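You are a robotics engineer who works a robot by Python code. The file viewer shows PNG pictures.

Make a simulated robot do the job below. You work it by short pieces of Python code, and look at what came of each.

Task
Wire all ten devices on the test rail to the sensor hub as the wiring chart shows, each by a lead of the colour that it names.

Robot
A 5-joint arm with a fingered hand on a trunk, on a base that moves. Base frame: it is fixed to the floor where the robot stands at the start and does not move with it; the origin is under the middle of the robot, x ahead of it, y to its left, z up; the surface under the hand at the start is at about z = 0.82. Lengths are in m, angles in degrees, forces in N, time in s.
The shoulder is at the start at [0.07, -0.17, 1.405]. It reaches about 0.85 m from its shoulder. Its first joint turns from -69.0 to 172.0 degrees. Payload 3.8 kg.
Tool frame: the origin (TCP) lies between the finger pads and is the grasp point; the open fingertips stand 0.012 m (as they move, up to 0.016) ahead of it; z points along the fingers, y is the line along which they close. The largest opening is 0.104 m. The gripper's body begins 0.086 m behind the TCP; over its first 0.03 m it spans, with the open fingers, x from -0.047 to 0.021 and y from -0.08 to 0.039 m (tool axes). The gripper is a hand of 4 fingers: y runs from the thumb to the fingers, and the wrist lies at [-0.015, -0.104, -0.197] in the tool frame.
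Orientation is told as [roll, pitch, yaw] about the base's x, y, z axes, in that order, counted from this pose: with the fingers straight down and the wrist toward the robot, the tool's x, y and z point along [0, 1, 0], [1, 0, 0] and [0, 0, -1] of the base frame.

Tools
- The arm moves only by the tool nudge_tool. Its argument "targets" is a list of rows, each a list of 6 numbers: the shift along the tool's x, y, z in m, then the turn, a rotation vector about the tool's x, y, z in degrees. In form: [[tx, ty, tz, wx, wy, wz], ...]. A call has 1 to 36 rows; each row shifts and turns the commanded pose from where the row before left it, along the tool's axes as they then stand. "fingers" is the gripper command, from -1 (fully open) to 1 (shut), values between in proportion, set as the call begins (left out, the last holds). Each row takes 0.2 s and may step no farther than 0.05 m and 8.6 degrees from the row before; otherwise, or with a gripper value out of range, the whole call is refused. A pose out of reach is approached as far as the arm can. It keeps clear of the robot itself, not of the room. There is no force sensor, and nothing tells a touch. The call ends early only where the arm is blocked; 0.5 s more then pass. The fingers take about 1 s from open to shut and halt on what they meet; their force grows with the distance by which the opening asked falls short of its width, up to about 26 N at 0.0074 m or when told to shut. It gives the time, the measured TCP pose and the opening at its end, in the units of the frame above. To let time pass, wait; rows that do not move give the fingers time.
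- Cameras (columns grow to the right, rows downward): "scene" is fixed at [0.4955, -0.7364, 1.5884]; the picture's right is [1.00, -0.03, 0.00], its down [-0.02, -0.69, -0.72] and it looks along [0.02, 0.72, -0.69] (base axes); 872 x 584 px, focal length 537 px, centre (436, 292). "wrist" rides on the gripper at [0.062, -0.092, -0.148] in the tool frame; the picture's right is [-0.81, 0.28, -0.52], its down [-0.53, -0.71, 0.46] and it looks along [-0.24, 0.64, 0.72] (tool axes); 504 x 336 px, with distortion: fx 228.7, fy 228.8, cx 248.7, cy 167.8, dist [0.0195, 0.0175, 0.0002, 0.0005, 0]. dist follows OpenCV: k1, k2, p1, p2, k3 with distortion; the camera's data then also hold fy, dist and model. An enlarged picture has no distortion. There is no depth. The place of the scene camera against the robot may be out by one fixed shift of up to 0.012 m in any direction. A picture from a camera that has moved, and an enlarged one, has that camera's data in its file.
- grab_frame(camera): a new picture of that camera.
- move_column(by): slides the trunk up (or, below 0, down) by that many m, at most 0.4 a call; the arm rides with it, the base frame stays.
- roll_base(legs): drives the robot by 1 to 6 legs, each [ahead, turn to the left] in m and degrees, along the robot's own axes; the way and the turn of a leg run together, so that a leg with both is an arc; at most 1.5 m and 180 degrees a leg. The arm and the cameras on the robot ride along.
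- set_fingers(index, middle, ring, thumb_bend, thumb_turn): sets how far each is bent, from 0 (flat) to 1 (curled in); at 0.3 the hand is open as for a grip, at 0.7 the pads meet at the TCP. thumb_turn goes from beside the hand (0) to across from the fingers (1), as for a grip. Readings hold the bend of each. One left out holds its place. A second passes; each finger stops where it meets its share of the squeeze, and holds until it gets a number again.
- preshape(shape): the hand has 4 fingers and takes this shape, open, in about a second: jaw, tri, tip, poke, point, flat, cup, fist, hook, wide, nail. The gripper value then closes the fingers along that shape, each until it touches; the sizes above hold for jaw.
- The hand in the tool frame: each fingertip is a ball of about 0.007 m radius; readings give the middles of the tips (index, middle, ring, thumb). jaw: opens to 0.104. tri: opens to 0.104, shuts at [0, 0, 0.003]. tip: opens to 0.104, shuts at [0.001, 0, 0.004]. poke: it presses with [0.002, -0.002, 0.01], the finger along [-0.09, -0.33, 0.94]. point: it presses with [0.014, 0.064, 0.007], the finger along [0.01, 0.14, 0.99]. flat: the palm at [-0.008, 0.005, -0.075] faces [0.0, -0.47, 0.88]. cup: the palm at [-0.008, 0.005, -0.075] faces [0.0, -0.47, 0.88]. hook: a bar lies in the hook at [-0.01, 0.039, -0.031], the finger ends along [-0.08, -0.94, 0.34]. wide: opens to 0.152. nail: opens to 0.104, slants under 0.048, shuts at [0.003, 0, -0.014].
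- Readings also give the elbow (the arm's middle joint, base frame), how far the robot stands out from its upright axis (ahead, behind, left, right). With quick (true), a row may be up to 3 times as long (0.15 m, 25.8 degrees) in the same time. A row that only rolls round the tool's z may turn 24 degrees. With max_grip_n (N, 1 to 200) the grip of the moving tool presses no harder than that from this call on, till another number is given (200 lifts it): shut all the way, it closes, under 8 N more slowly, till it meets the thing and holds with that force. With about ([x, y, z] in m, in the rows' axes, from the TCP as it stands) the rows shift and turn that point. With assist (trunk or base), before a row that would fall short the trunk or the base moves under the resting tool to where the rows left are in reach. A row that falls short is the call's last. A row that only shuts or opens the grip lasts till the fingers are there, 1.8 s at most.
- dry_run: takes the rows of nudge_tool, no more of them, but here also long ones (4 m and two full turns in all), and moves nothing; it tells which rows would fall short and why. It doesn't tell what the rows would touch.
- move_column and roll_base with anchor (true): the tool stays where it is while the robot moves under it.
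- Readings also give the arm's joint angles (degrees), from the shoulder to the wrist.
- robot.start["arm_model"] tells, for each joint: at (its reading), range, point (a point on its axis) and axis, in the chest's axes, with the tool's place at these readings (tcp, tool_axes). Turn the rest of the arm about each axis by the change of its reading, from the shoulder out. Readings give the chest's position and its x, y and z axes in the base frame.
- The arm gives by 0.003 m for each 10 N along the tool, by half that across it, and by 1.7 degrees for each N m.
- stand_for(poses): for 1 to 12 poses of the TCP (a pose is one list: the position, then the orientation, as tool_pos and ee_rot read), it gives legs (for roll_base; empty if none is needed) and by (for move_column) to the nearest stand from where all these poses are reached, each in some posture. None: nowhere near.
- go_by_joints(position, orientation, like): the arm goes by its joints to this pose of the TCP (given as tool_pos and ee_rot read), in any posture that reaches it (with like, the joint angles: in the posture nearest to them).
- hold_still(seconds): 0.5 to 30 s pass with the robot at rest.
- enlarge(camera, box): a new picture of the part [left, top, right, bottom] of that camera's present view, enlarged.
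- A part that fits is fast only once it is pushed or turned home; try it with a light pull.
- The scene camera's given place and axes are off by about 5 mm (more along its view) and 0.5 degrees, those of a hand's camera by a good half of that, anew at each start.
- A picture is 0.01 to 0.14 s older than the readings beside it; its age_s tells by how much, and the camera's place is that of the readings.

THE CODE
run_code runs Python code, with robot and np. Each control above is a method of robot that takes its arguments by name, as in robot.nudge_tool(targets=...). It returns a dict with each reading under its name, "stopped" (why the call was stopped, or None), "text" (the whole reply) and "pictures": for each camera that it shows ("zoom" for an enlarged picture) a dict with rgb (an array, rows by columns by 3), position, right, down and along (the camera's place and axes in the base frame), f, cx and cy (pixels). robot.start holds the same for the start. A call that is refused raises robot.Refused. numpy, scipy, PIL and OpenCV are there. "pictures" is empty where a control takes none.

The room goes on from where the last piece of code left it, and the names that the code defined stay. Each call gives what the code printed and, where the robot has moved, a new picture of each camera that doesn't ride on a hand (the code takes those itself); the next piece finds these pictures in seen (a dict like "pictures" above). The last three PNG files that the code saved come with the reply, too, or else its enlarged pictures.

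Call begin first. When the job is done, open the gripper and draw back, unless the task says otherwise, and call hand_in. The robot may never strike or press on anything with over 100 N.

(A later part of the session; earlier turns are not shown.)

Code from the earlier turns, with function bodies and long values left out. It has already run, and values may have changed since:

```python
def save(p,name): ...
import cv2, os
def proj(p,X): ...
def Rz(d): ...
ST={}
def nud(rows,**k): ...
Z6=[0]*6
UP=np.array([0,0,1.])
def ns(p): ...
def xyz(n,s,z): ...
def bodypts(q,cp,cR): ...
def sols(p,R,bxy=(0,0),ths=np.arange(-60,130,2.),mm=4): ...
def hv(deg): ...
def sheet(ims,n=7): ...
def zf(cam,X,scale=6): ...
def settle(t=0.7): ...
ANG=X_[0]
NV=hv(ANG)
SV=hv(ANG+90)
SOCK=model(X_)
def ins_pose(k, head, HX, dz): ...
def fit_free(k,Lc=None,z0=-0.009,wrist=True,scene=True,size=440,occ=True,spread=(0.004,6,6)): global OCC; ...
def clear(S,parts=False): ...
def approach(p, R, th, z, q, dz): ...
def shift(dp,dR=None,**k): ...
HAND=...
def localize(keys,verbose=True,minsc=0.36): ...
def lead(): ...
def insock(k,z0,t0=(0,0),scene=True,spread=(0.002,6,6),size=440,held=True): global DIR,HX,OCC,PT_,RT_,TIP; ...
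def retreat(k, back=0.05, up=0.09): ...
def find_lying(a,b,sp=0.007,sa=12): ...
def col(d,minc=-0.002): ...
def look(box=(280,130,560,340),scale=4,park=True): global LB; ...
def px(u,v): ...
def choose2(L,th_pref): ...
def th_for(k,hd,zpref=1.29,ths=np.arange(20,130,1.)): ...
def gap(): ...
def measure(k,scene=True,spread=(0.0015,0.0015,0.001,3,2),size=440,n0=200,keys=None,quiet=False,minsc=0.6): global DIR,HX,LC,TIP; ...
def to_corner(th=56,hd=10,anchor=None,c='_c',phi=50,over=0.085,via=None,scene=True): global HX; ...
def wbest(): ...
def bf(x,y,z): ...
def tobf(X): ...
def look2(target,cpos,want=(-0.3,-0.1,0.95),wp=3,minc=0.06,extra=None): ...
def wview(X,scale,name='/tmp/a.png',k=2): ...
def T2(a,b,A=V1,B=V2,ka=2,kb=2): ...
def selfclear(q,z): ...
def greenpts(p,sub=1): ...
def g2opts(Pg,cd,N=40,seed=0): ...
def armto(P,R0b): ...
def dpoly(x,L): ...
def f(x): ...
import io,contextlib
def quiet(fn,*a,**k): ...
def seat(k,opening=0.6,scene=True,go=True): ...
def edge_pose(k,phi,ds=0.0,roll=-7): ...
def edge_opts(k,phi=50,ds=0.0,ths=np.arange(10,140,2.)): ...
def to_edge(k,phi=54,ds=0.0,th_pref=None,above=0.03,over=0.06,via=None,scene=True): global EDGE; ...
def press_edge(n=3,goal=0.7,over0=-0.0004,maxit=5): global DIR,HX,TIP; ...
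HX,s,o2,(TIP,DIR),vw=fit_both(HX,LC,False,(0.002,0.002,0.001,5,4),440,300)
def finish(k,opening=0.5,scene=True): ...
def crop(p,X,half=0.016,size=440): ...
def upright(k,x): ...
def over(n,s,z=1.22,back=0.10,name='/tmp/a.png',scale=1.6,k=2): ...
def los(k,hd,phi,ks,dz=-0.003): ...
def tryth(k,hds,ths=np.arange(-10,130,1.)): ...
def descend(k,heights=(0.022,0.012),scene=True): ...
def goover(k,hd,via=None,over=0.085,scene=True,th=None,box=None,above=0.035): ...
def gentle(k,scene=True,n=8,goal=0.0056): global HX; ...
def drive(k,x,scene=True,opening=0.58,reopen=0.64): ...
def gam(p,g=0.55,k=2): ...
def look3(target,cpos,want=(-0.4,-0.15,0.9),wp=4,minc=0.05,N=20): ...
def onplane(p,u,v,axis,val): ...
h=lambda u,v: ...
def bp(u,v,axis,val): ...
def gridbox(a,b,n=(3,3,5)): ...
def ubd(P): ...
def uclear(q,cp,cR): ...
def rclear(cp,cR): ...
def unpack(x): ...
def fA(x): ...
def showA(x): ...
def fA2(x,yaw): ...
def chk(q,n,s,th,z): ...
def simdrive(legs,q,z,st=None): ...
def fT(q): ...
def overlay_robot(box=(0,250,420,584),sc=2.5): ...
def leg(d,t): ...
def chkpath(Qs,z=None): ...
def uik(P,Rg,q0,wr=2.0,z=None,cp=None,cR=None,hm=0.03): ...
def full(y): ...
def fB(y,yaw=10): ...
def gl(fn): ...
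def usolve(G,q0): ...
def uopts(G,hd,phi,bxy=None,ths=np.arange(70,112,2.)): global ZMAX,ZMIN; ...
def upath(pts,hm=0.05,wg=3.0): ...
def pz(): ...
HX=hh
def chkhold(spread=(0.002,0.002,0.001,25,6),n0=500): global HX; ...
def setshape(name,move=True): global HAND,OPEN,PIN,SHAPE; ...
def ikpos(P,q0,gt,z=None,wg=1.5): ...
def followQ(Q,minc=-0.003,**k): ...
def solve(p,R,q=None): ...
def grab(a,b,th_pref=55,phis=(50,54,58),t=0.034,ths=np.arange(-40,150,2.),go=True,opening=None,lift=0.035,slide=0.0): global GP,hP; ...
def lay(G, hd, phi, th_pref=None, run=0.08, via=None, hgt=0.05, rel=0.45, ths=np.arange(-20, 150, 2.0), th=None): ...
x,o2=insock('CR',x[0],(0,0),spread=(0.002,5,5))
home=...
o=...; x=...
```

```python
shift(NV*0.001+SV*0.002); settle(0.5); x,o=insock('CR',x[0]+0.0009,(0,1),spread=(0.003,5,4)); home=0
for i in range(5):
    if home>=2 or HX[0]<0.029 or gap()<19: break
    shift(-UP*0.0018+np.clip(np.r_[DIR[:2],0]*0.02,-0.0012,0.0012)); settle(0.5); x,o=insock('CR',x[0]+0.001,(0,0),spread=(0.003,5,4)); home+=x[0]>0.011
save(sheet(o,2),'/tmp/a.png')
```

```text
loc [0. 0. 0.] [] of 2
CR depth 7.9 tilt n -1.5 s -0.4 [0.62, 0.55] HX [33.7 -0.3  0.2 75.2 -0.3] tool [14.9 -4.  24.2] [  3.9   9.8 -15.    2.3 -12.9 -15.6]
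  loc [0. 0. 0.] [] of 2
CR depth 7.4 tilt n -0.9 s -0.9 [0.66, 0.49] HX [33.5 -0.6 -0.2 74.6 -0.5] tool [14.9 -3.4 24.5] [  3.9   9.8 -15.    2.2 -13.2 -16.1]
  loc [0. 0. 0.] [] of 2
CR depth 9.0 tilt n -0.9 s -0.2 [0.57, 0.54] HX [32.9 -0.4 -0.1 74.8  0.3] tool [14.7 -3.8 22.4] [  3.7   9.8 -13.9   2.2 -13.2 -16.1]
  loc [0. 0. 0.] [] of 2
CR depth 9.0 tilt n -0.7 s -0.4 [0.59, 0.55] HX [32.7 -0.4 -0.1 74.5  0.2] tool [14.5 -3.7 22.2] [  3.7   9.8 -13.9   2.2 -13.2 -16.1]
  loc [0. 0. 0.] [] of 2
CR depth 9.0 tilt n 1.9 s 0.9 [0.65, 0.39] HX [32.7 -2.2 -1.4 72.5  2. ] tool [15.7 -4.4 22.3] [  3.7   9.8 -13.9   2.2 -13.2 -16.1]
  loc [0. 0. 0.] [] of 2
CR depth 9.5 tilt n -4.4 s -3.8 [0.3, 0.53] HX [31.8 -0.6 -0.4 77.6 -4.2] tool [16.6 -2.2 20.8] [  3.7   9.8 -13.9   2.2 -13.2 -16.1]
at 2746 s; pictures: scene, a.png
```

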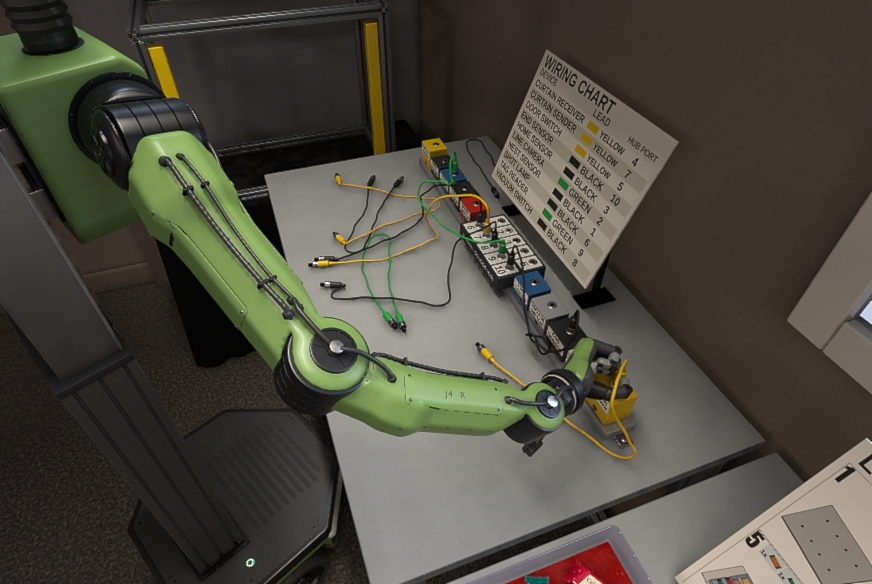

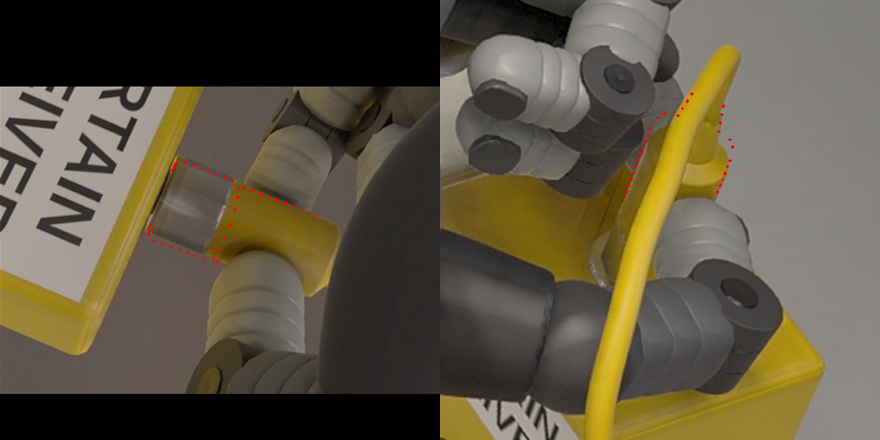

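```python
X=SOCK['CR']; ims=[crop(zf('wrist',X,6),X,0.012)]
for i in range(2):
    shift(-UP*0.0018); settle(0.5); ims.append(crop(zf('wrist',X,6),X,0.012)); x,o=insock('CR',0.0112,(0,0),spread=(0.001,3,3))
save(np.hstack(ims),'/tmp/a.png')
```

```text
loc [0. 0. 0.] [] of 2
CR depth 10.2 tilt n 0.5 s 0.6 [0.62, 0.51] HX [32.6 -3.1 -1.5 74.1  1.4] tool [17.1 -4.4 21. ] [  3.7   9.8 -13.9   2.2 -13.2 -16.1]
  loc [0. 0. 0.] [] of 2
CR depth 10.2 tilt n 0.2 s 0.6 [0.61, 0.52] HX [32.7 -3.  -1.5 74.3  1.3] tool [17.1 -4.4 21. ] [  3.7   9.8 -13.9   2.2 -13.2 -16.1]
at 2749 s; pictures: scene, a.png
```

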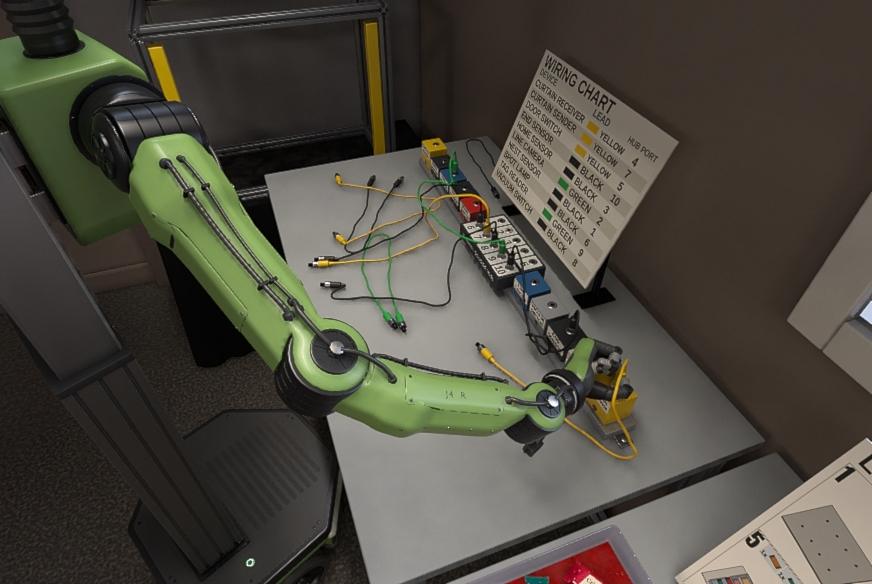

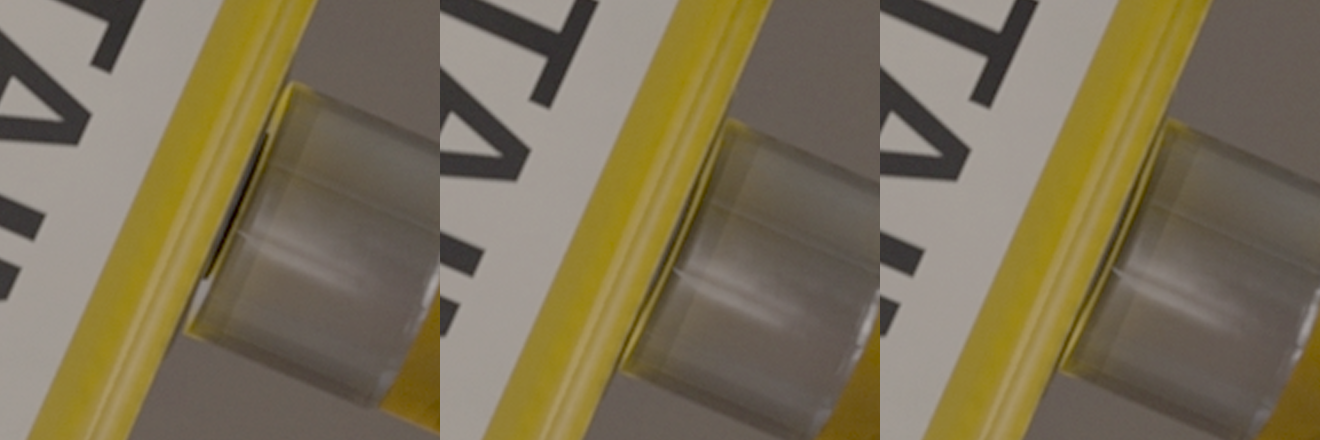

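```python
z0=ns(ST['p'])[2]; shift(lead()*0.0025); nud([Z6]*3,fingers=0.5); settle(0.5); print('tool dz',ns(ST['p'])[2]-z0); im=crop(zf('wrist',X,6),X,0.012)
HX[2]=0; retreat('CR'); look((290,230,660,520),3); x,o,_=fit_free('CR',wrist=False,occ=False,z0=-0.011,spread=(0.002,5,5)); save(np.hstack([im,o[0]]),'/tmp/b.png')
```

```text
tool dz -0.0009000000000000119
CR depth mm 10.4 tilt n -0.3 s 1.6 off [ 0.  -0.3] [0.97]
at 2767 s; pictures: scene, a.png, b.png
```

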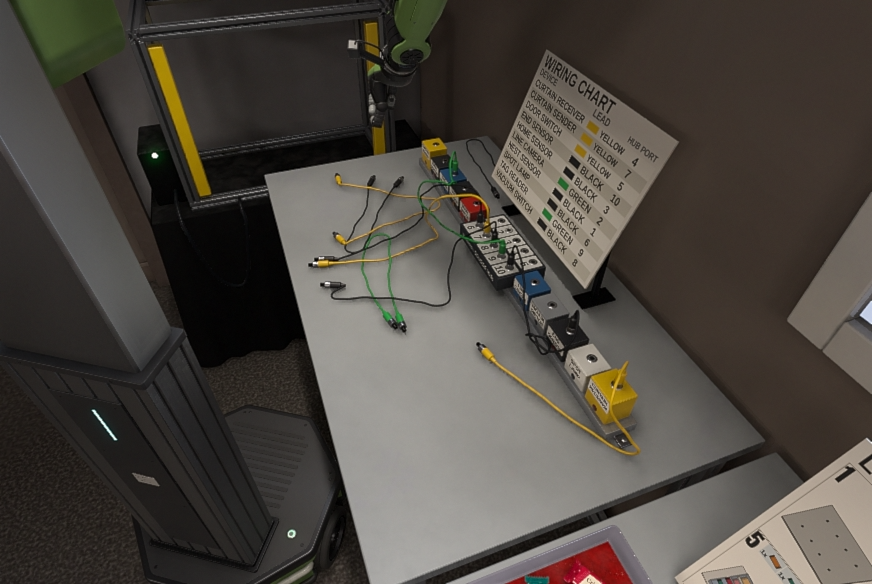

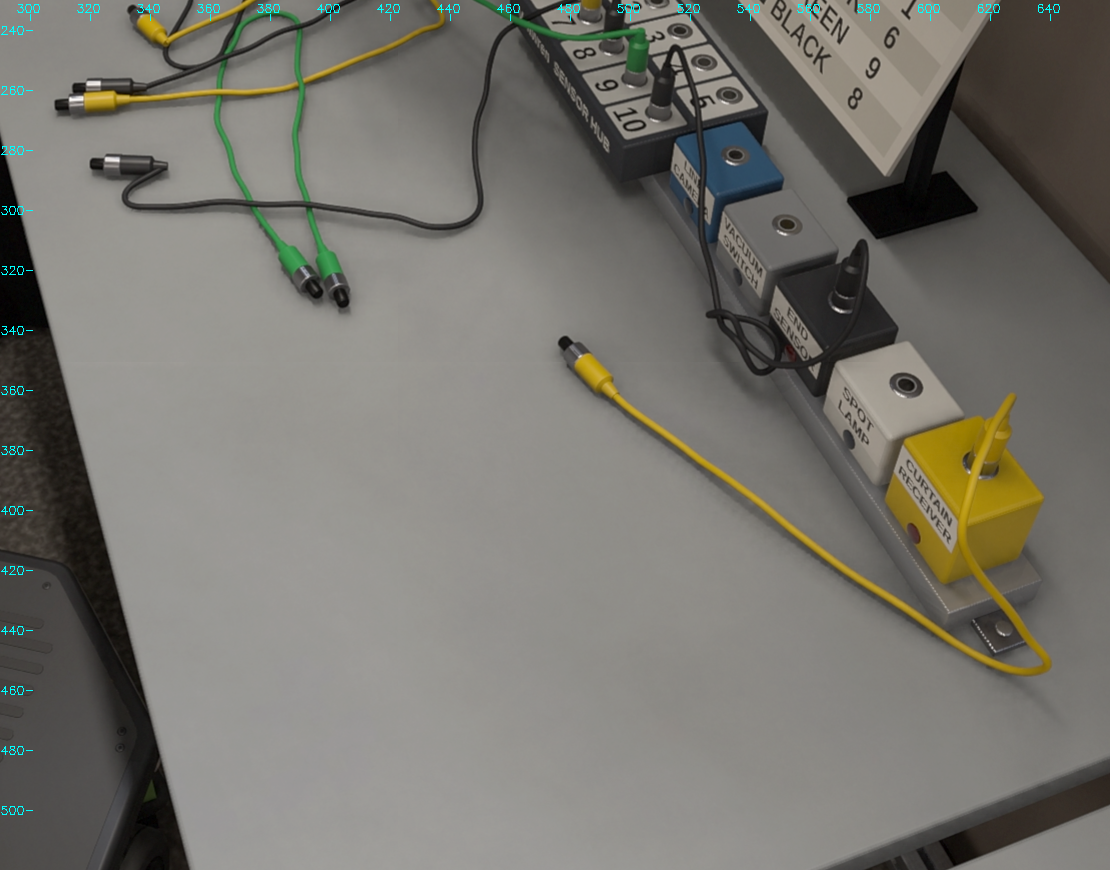

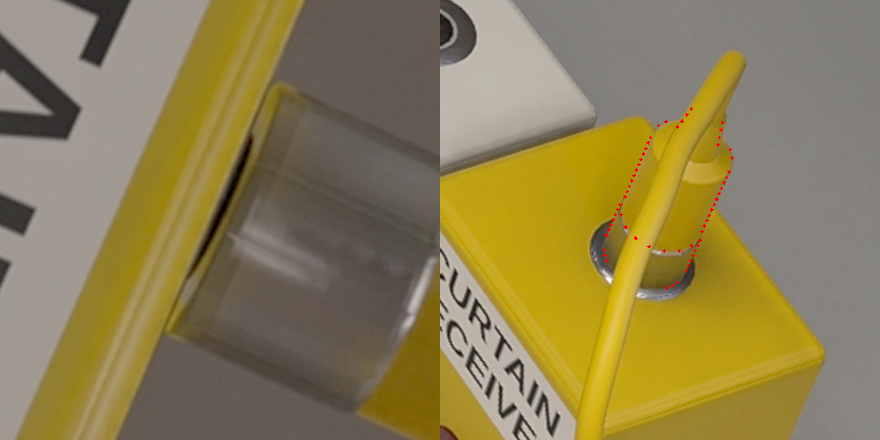

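```python
setshape('tip')
def lowview(k,hd,back=0.06,up=-0.012,phi=62,half=0.016,go=True):
    global HX
    HX=np.array([0.034,0,0,phi,0.]); p,R=ins_pose(k,hd,HX,up); p=p-hv(ANG+hd)*back
    L=[(th,z,q,g) for th,z,q,g in sols(p,R,ST['cp'][:2],ths=np.arange(10,135,2.),mm=6) if 1.18<z<1.42 and g<5 and clear(bodypts(q,np.r_[ST['cp'][:2],z],Rz(th))).min()>0.008]; assert L,'no posture'
    th,z,q,g=choose2(L,ST['th']); approach(p,R,th,z,q,0.0); settle(0.5); X=SOCK[k]; pic=zf('wrist',X+UP*0.006,6); c=pic['position']-X
    print(k,'elev %.1f dist %.3f'%(np.degrees(np.arcsin(c[2]/np.linalg.norm(c))),np.linalg.norm(c))); return pic
def upcrop(p,X,half=0.016,size=440):
    u,v=proj(p,X); u2,v2=proj(p,X+UP*0.01); a=np.array([u2-u,v2-v]); a/=np.linalg.norm(a); r=half*p['f']/((X-p['position'])@p['along']); s=2*r/size; ex=np.array([-a[1],a[0]]); ey=-a
    M=np.c_[ex*s,ey*s,np.array([u,v])-(ex+ey)*r]
    return cv2.warpAffine(np.clip(255*(p['rgb']/255.)**0.6,0,255).astype(np.uint8),M,(size,size),flags=cv2.INTER_CUBIC|cv2.WARP_INVERSE_MAP)
pc=lowview('CR',-20,back=0.06,up=-0.010); col(0.1); pe=lowview('ES',-20,back=0.09,up=0.0)
save(np.hstack([upcrop(pc,SOCK['CR']+UP*0.008,size=600),upcrop(pe,SOCK['ES']+UP*0.008,size=600)]),'/tmp/a.png')
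```

```text
CR elev 8.3 dist 0.250
ES elev 9.6 dist 0.274
at 2789 s; pictures: scene, a.png
```

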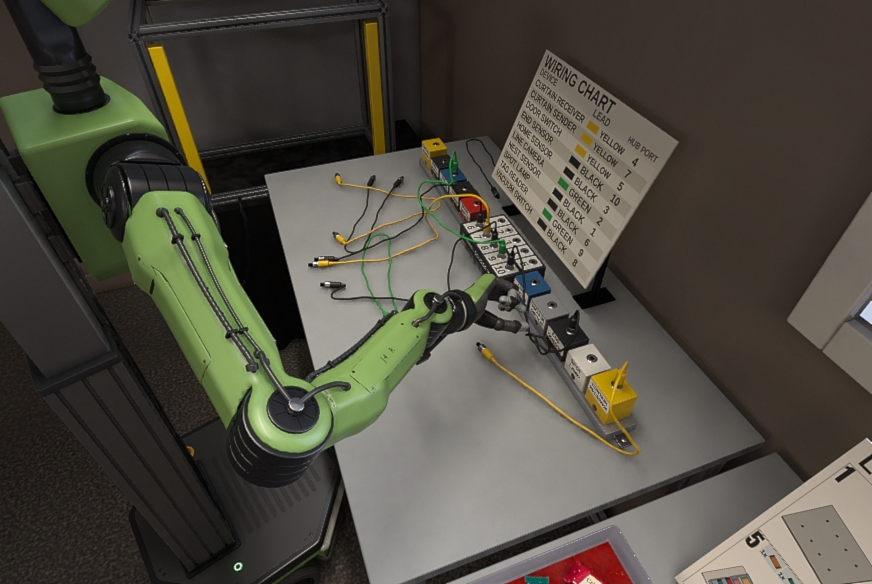

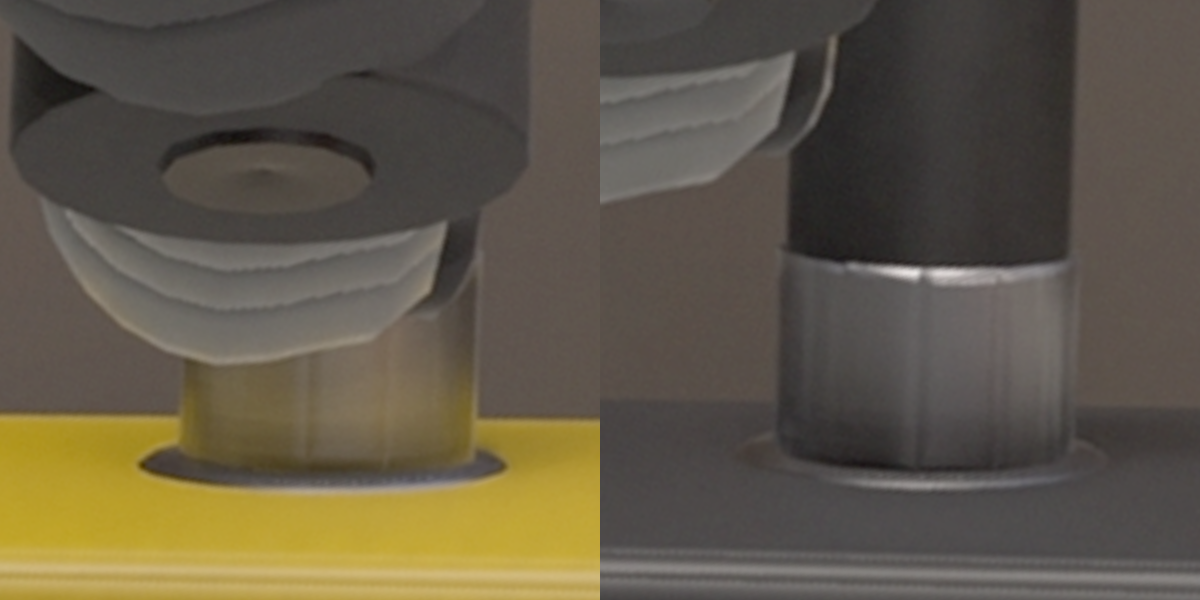

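```python
SOCK['CR']=SOCK['CR']+UP*0.0006
_localize0=localize; LCACHE={}
def localize(keys,verbose=True,minsc=0.36):
    with contextlib.redirect_stdout(io.StringIO()): L=_localize0(keys,False,minsc)
    tag=(round(ST['th']),)
    if L['n']>=2: LCACHE.update(L=L,p=ST['p'].copy(),th=ST['th'])
    elif 'L' in LCACHE and np.linalg.norm(LCACHE['p']-ST['p'])<0.06 and abs(LCACHE['th']-ST['th'])<1: L=dict(LCACHE['L'],n=-1)
    if verbose: print('  loc n',L['n'])
    return L
col(0.1); setshape('nail'); LB=((290,230,660,520),3)
o=grab(px(90,163),px(152,163),th_pref=70,phis=(51,55,60),t=0.034,go=False)
```

```text
plug [ 0.3228 -0.0103  0.8271] head 175.4 [2.1]
phi 55
  th 66 z 1.207 [-60.  91. 126.   2.  95.] m 6 g 2.4
at 2794 s; pictures: scene, a.png
```

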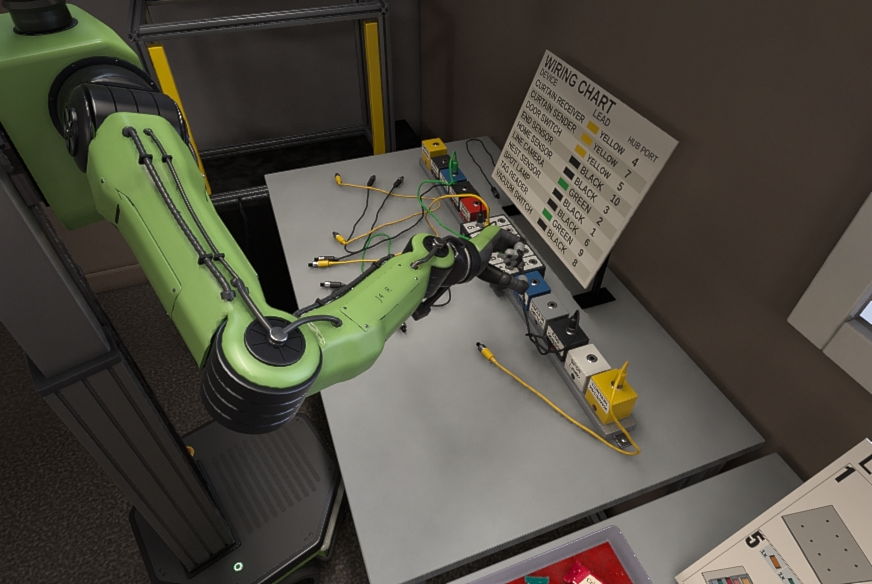

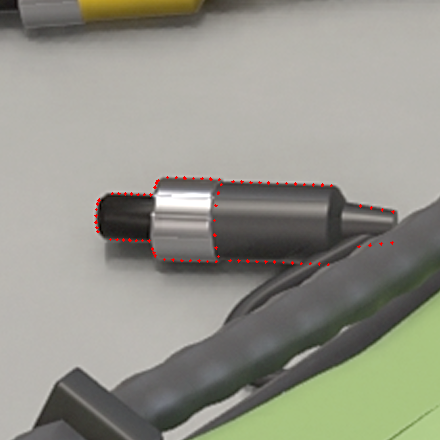

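```python
o=grab(px(90,163),px(152,163),th_pref=70,phis=(55,60),t=0.033); save(gam(zf('wrist',ST['p'],2),0.6),'/tmp/b.png')
```

```text
plug [ 0.3228 -0.0103  0.8271] head 175.4 [2.1]
phi 55
  th 66 z 1.207 [-60.  91. 126.   2.  95.] m 6 g 2.4
 pick offset [ -1.3  -0.8 -18.8] head 174.7 [1.35]
 pick offset [ 0.7  0.7 -6.2] head 174.8 [1.61]
HX [32.6  4.1 -1.3 64.5 -9. ] [1.64] open 0.0069 [  2.6   8.2 -12.    2.5 -16.8 -15. ]
w 0.2 gap 25.0
  hold [31.8  0.6 -3.1 63.7 -7.3] [1.75] w -0.3 gap 24.2 [  2.6   8.2 -12.    2.5 -16.  -15. ]
at 2812 s; pictures: scene, a.png, b.png
```

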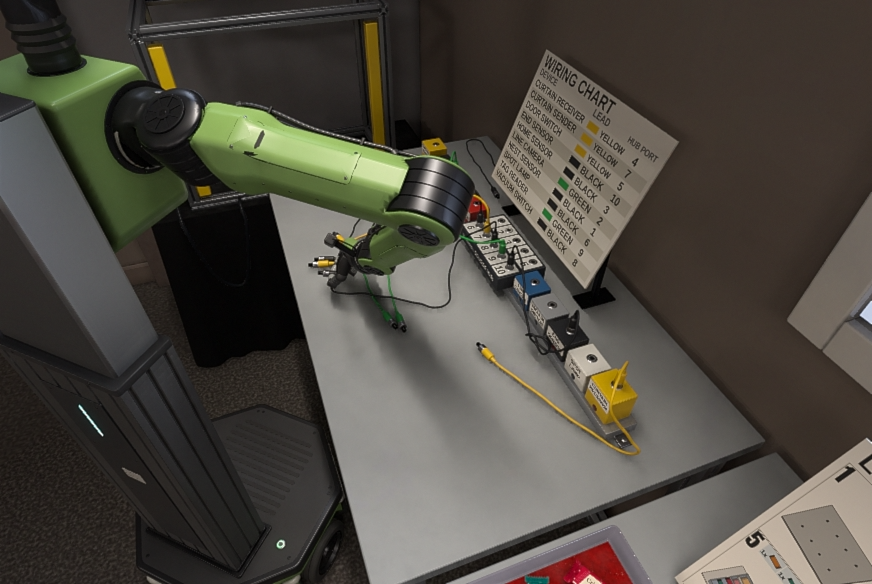

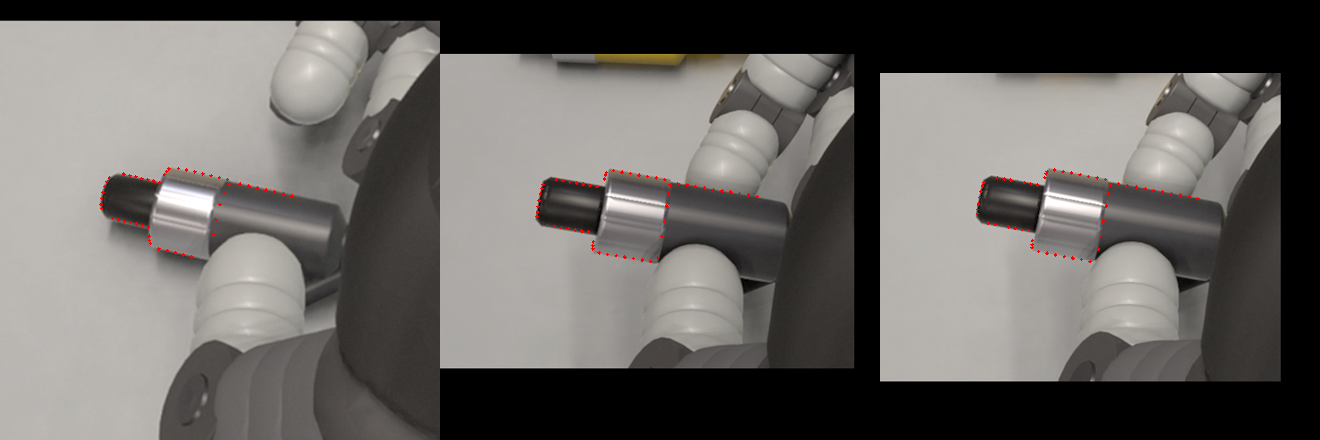

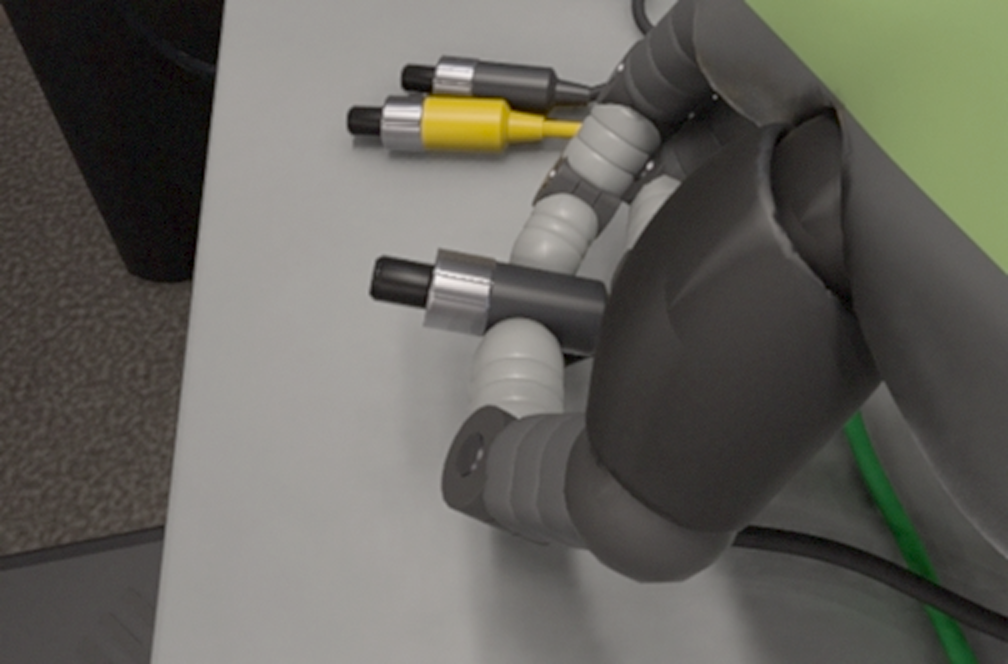

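```python
HX[1]=0; HX[2]=-0.003; HX[4]=-3
for hd in (-20,-10,0,10,20):
    try:
        th=th_for('VS',hd,ths=np.arange(10,135,1.)); p_,R_=ins_pose('VS',hd,HX,-0.0115); S=np.c_[p_+HAND[:,:3]@R_.T,HAND[:,3]]; print('   hand clr',np.round(clear(S).min(),3),np.argmin(clear(S)))
    except AssertionError: print('none',hd)
col(0.08); o=goover('VS',-5,via=xyz(0.45,-0.2,1),over=0.1)
```

```text
none -20
 posture VS -10 th 50.0 z 1.284 g 1.1 [-19.  62.  84.   5.  -9.]
   hand clr 0.014 1
 posture VS 0 th 53.0 z 1.296 g 1.5 [-22.  64.  75.  22.  -9.]
   hand clr 0.014 1
 posture VS 10 th 56.0 z 1.292 g 1.9 [-25.  67.  66.  38.  -9.]
   hand clr 0.009 6
 posture VS 20 th 61.0 z 1.291 g 2.4 [-27.  68.  53.  56. -10.]
   hand clr 0.004 7
 posture VS -5 th 51.0 z 1.287 g 1.3 [-20.  64.  81.  13.  -9.]
 transit: zc 1.387 turns 2 clear 0.074 far 0.00 n 0.32..0.70 s -0.28..-0.01 z 0.99..1.01
  loc n 2
HX [31.8  0.8 -3.2 67.8 -7.7] [1.71, 0.37] | tip-sock n,s,z [-1.3 -3.7 33.7] tilt [-4.5 -4.7] gap 23.5
w -0.5 gap 23.5 [  3.3   7.5 -12.7   2.5 -16.  -15. ]
at 2829 s; pictures: scene, b.png, a.png
```

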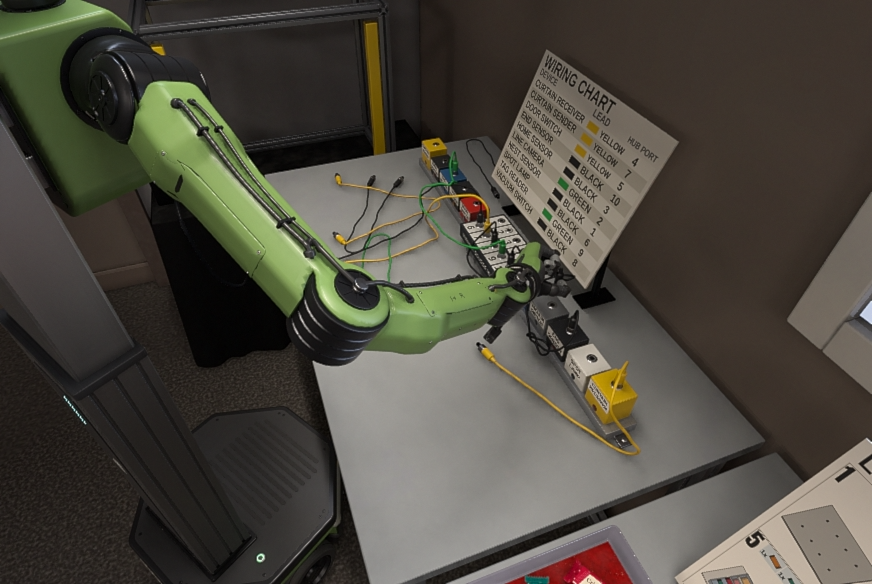

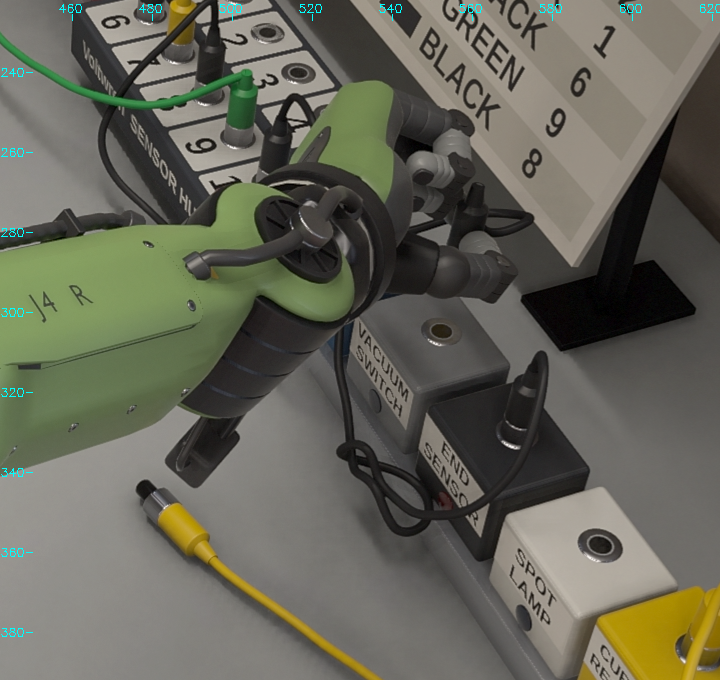

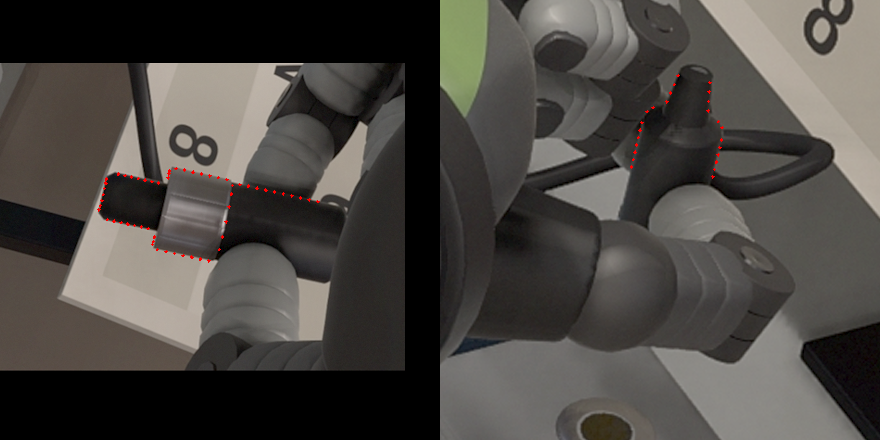

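```python
x=gentle('VS',n=14,goal=0.005)
```

```text
HX [31.7 -1.  -3.9 67.  -8.2] [1.59, 0.47] | tip-sock n,s,z [-0.6 -1.8 20.8] tilt [ 0.8 -0.1] gap 23.5
HX [31.6  1.2 -2.8 65.6 -6.7] [1.53, 0.51] | tip-sock n,s,z [ 2.3  2.4 13.3] tilt [2.2 1.4] gap 23.5
HX [32.1  0.9 -2.9 66.5 -5.2] [1.48, 0.61] | tip-sock n,s,z [ 1.5  3.2 12.6] tilt [1.3 2.8] gap 24.2
HX [32.3  1.3 -2.  65.9 -6.3] [1.16, 0.56] | tip-sock n,s,z [0.6 0.2 2.7] tilt [ 0.7 -1.4] gap 24.2
aligned [0.6 0.2 2.7] w 0.5 24.2
VS depth 3.4 tilt n -1.3 s -4.3 [0.27, 0.63] HX [32.9  1.4 -0.2 67.9 -9.2] tool [13.6  2.9 26.1] [  3.7   9.4 -11.9   2.9 -15.5 -13.5]
VS depth 3.5 tilt n -0.2 s -4.4 [0.31, 0.61] HX [33.3  0.9  0.4 66.8 -9.4] tool [13.5  2.4 26.3] [  5.7   9.5 -11.4   3.5 -15.9 -15.4]
VS depth 4.1 tilt n -0.7 s -3.5 [0.32, 0.66] HX [32.4  1.7  0.4 67.3 -8.5] tool [13.   1.7 24.9] [  4.2   8.5 -11.9   2.4 -15.2 -15. ]
VS depth 4.9 tilt n 0.9 s -2.8 [0.58, 0.61] HX [32.2  0.6 -1.8 65.7 -7.7] tool [13.2  3.1 23.8] [  4.2   8.5 -11.9   2.4 -15.2 -15. ]
VS depth 5.2 tilt n -0.5 s -0.8 [0.6, 0.61] HX [32.   0.2 -2.2 67.1 -5.9] tool [14.5  2.4 23.4] [  4.2   8.5 -11.9   3.  -14.1 -15.1]
at 2844 s; pictures: scene, a.png
```

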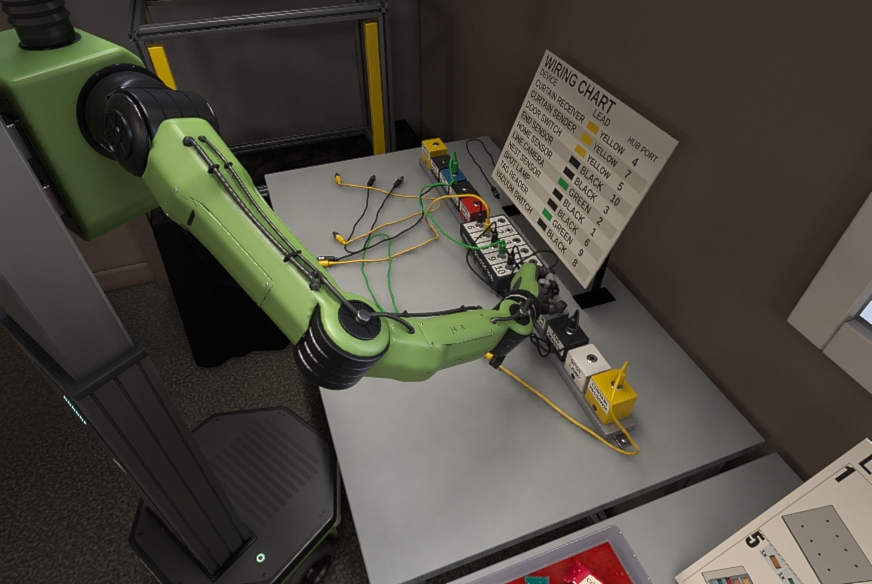

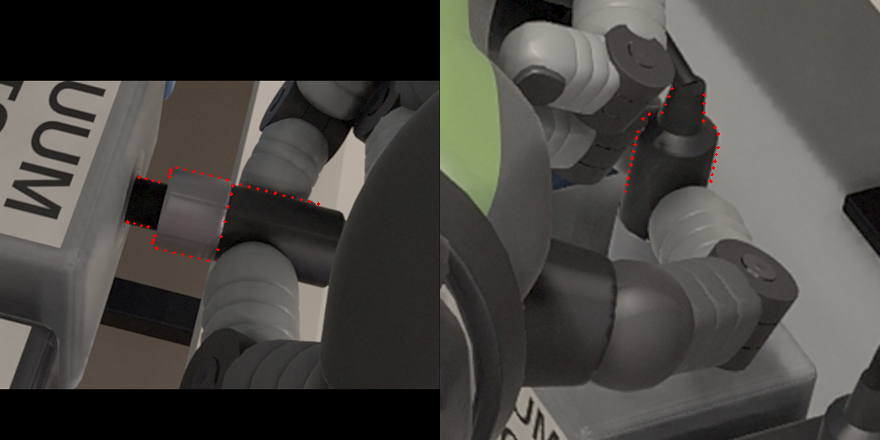

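```python
def npush(k,x,n=14,step=0.0025,goal=0.011):
    nud([Z6],fingers=1,max_grip_n=200); t0=HX[0]; home=0; D_=[]
    for i in range(n):
        shift(-UP*step-(0.0006 if i<2 else 0)*lead()*[1,1,0]+np.clip(np.r_[DIR[:2],0]*0.016,-0.001,0.001)); settle(0.5); x,o=insock(k,x[0]+0.0009,(0,0),spread=(0.0025,5,4)); home+=x[0]>goal; D_.append(x[0])
        if home>=2 or HX[0]<t0-0.0045 or gap()<19 or (len(D_)>3 and x[0]>0.0098 and x[0]-D_[-3]<0.0002): break
    save(np.hstack(o+[upcrop(zf('wrist',SOCK[k],6),SOCK[k]+UP*0.004)]),'/tmp/a.png'); return x
x=npush('VS',x)
```

```text
VS depth 6.5 tilt n 0.2 s -0.1 [0.55, 0.54] HX [31.6  0.1 -1.9 66.5 -5.1] tool [14.3  1.6 21.8] [  2.8   9.3 -12.    3.  -14.1 -15.1]
VS depth 7.7 tilt n -1.4 s -0.8 [0.47, 0.61] HX [31.5  0.8 -0.9 68.1 -5.8] tool [14.4  0.9 20.5] [  2.8   9.3 -12.    3.  -14.1 -15.1]
VS depth 8.5 tilt n -1.8 s -1.2 [0.26, 0.58] HX [31.   1.1  0.3 68.4 -6.3] tool [13.9  0.5 19.1] [  2.8   9.3 -12.    3.  -14.1 -15.1]
VS depth 10.5 tilt n -1.1 s 0.8 [0.31, 0.58] HX [31.1  0.4 -0.7 67.8 -4.4] tool [14.2  0.6 17.3] [  2.8   9.3 -12.    3.  -14.1 -15.1]
VS depth 12.2 tilt n -2.9 s -1.2 [0.24, 0.62] HX [31.5  0.5  0.2 69.6 -6.4] tool [14.7  0.4 16. ] [  2.8   9.3 -12.    3.  -14.1 -15.1]
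VS depth 12.8 tilt n -2.3 s -1.9 [0.29, 0.61] HX [31.2  1.8 -0.6 69.1 -7.1] tool [13.1  1.5 15.1] [  2.8   9.3 -12.    3.  -14.1 -15.1]
at 2853 s; pictures: scene, a.png
```

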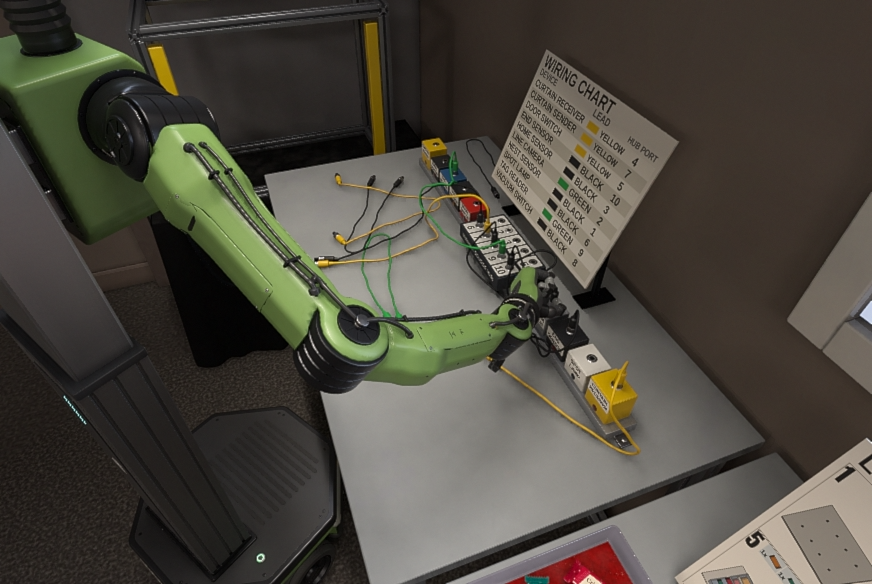

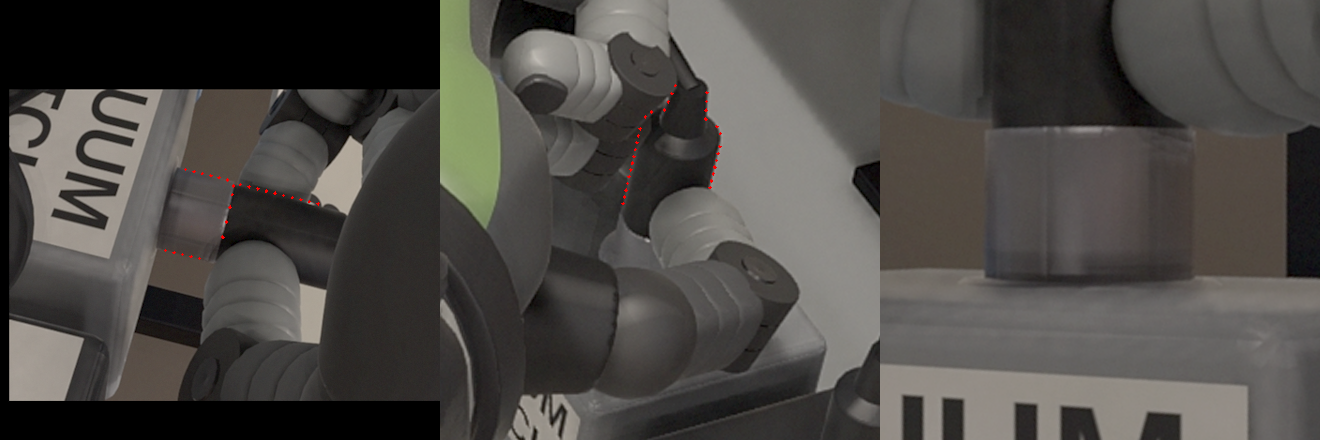

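```python
def letgo(k,opening=0.5):
    shift(lead()*0.002); nud([Z6]*3,fingers=opening); settle(0.5); im=upcrop(zf('wrist',SOCK[k],6),SOCK[k]+UP*0.004); save(im,'/tmp/b.png'); HX[2]=0; retreat(k)
letgo('VS'); look((290,130,650,480),3)
```

```text
at 2870 s; pictures: scene, b.png, a.png
```

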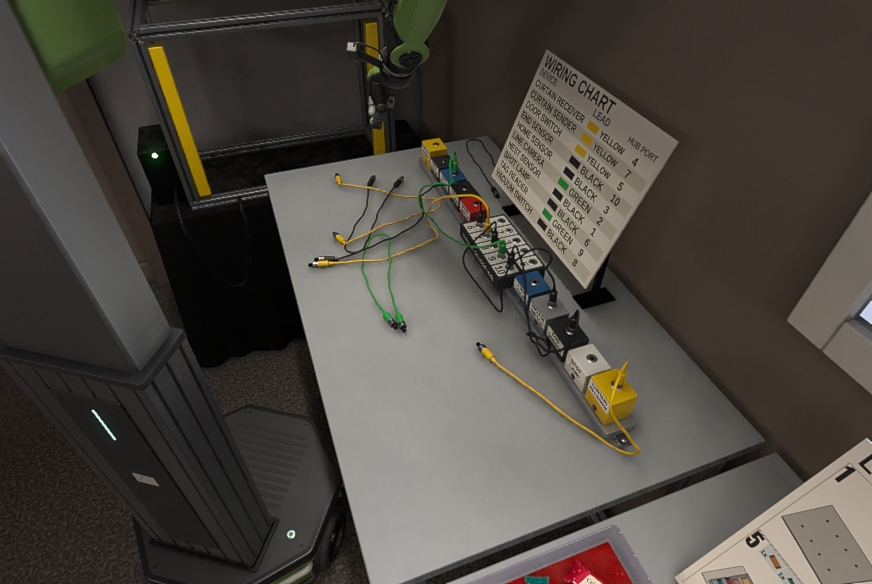

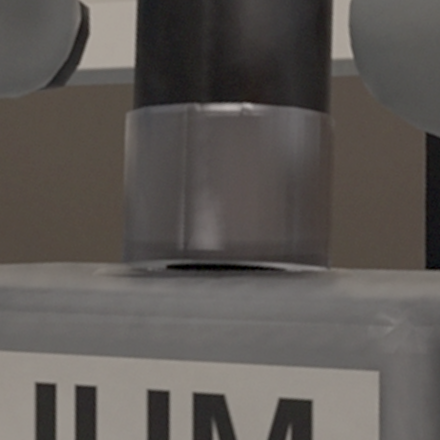

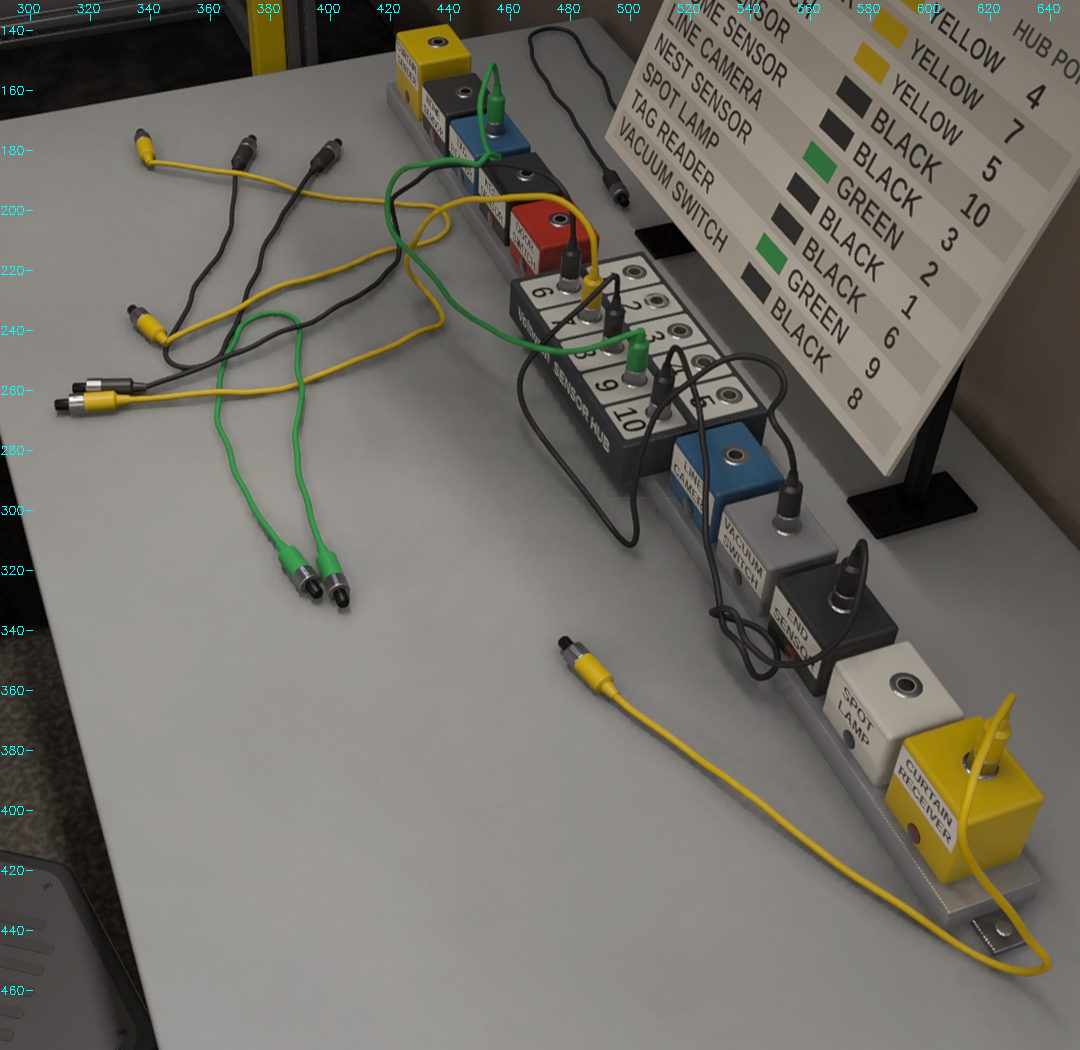

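```python
P_={}; ims=[]
for nm,a,b in (('K3b',(74,387),(132,386)),('Y2b',(55,405),(118,401)),('G1f',(320,595),(283,548)),('G1r',(345,605),(326,552)),('Y3a',(130,306),(160,336)),('Y3b',(140,130),(148,157)),('K4a',(253,135),(238,168)),('K4b',(339,140),(314,168)),('Y1b',(562,638),(607,688))):
    print(nm,end=' '); G,hd,o=find_lying(px(*a),px(*b),sp=0.005); P_[nm]=(G,hd); ims.append(cv2.resize(o[0],(330,330)))
save(np.vstack([np.hstack(ims[:5]),np.hstack(ims[5:]+[ims[0]*0])]),'/tmp/a.png')
```

```text
K3b plug [0.3278 0.0769 0.8271] head -179.2 [1.92]
Y2b plug [0.3127 0.0658 0.8271] head -174.7 [2.05]
G1f plug [ 0.3985 -0.1379  0.8271] head -59.8 [1.84]
G1r plug [ 0.4188 -0.1508  0.8271] head -73.0 [1.71]
Y3a plug [0.367  0.1362 0.8271] head 125.5 [2.27]
Y3b plug [0.4189 0.3871 0.8271] head 104.6 [1.72]
K4a plug [0.4954 0.3478 0.8271] head 76.7 [1.98]
K4b plug [0.5601 0.3202 0.8271] head 64.6 [2.1]
Y1b plug [ 0.5443 -0.2908  0.8271] head 121.7 [2.11]
at 2870 s; pictures: a.png
```

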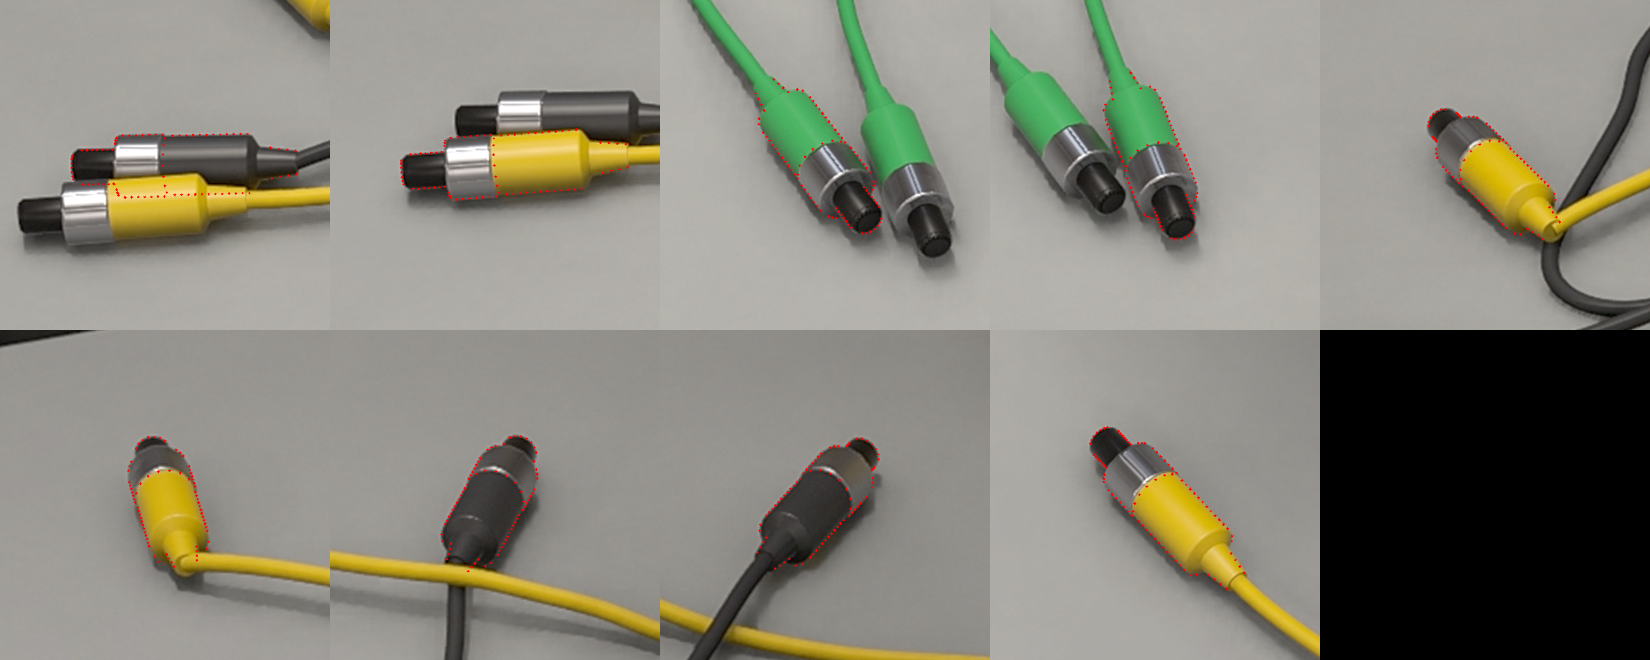

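```python
import inspect
look((250,110,690,480),3,park=False)
```

```text
at 2870 s; pictures: a.png
```

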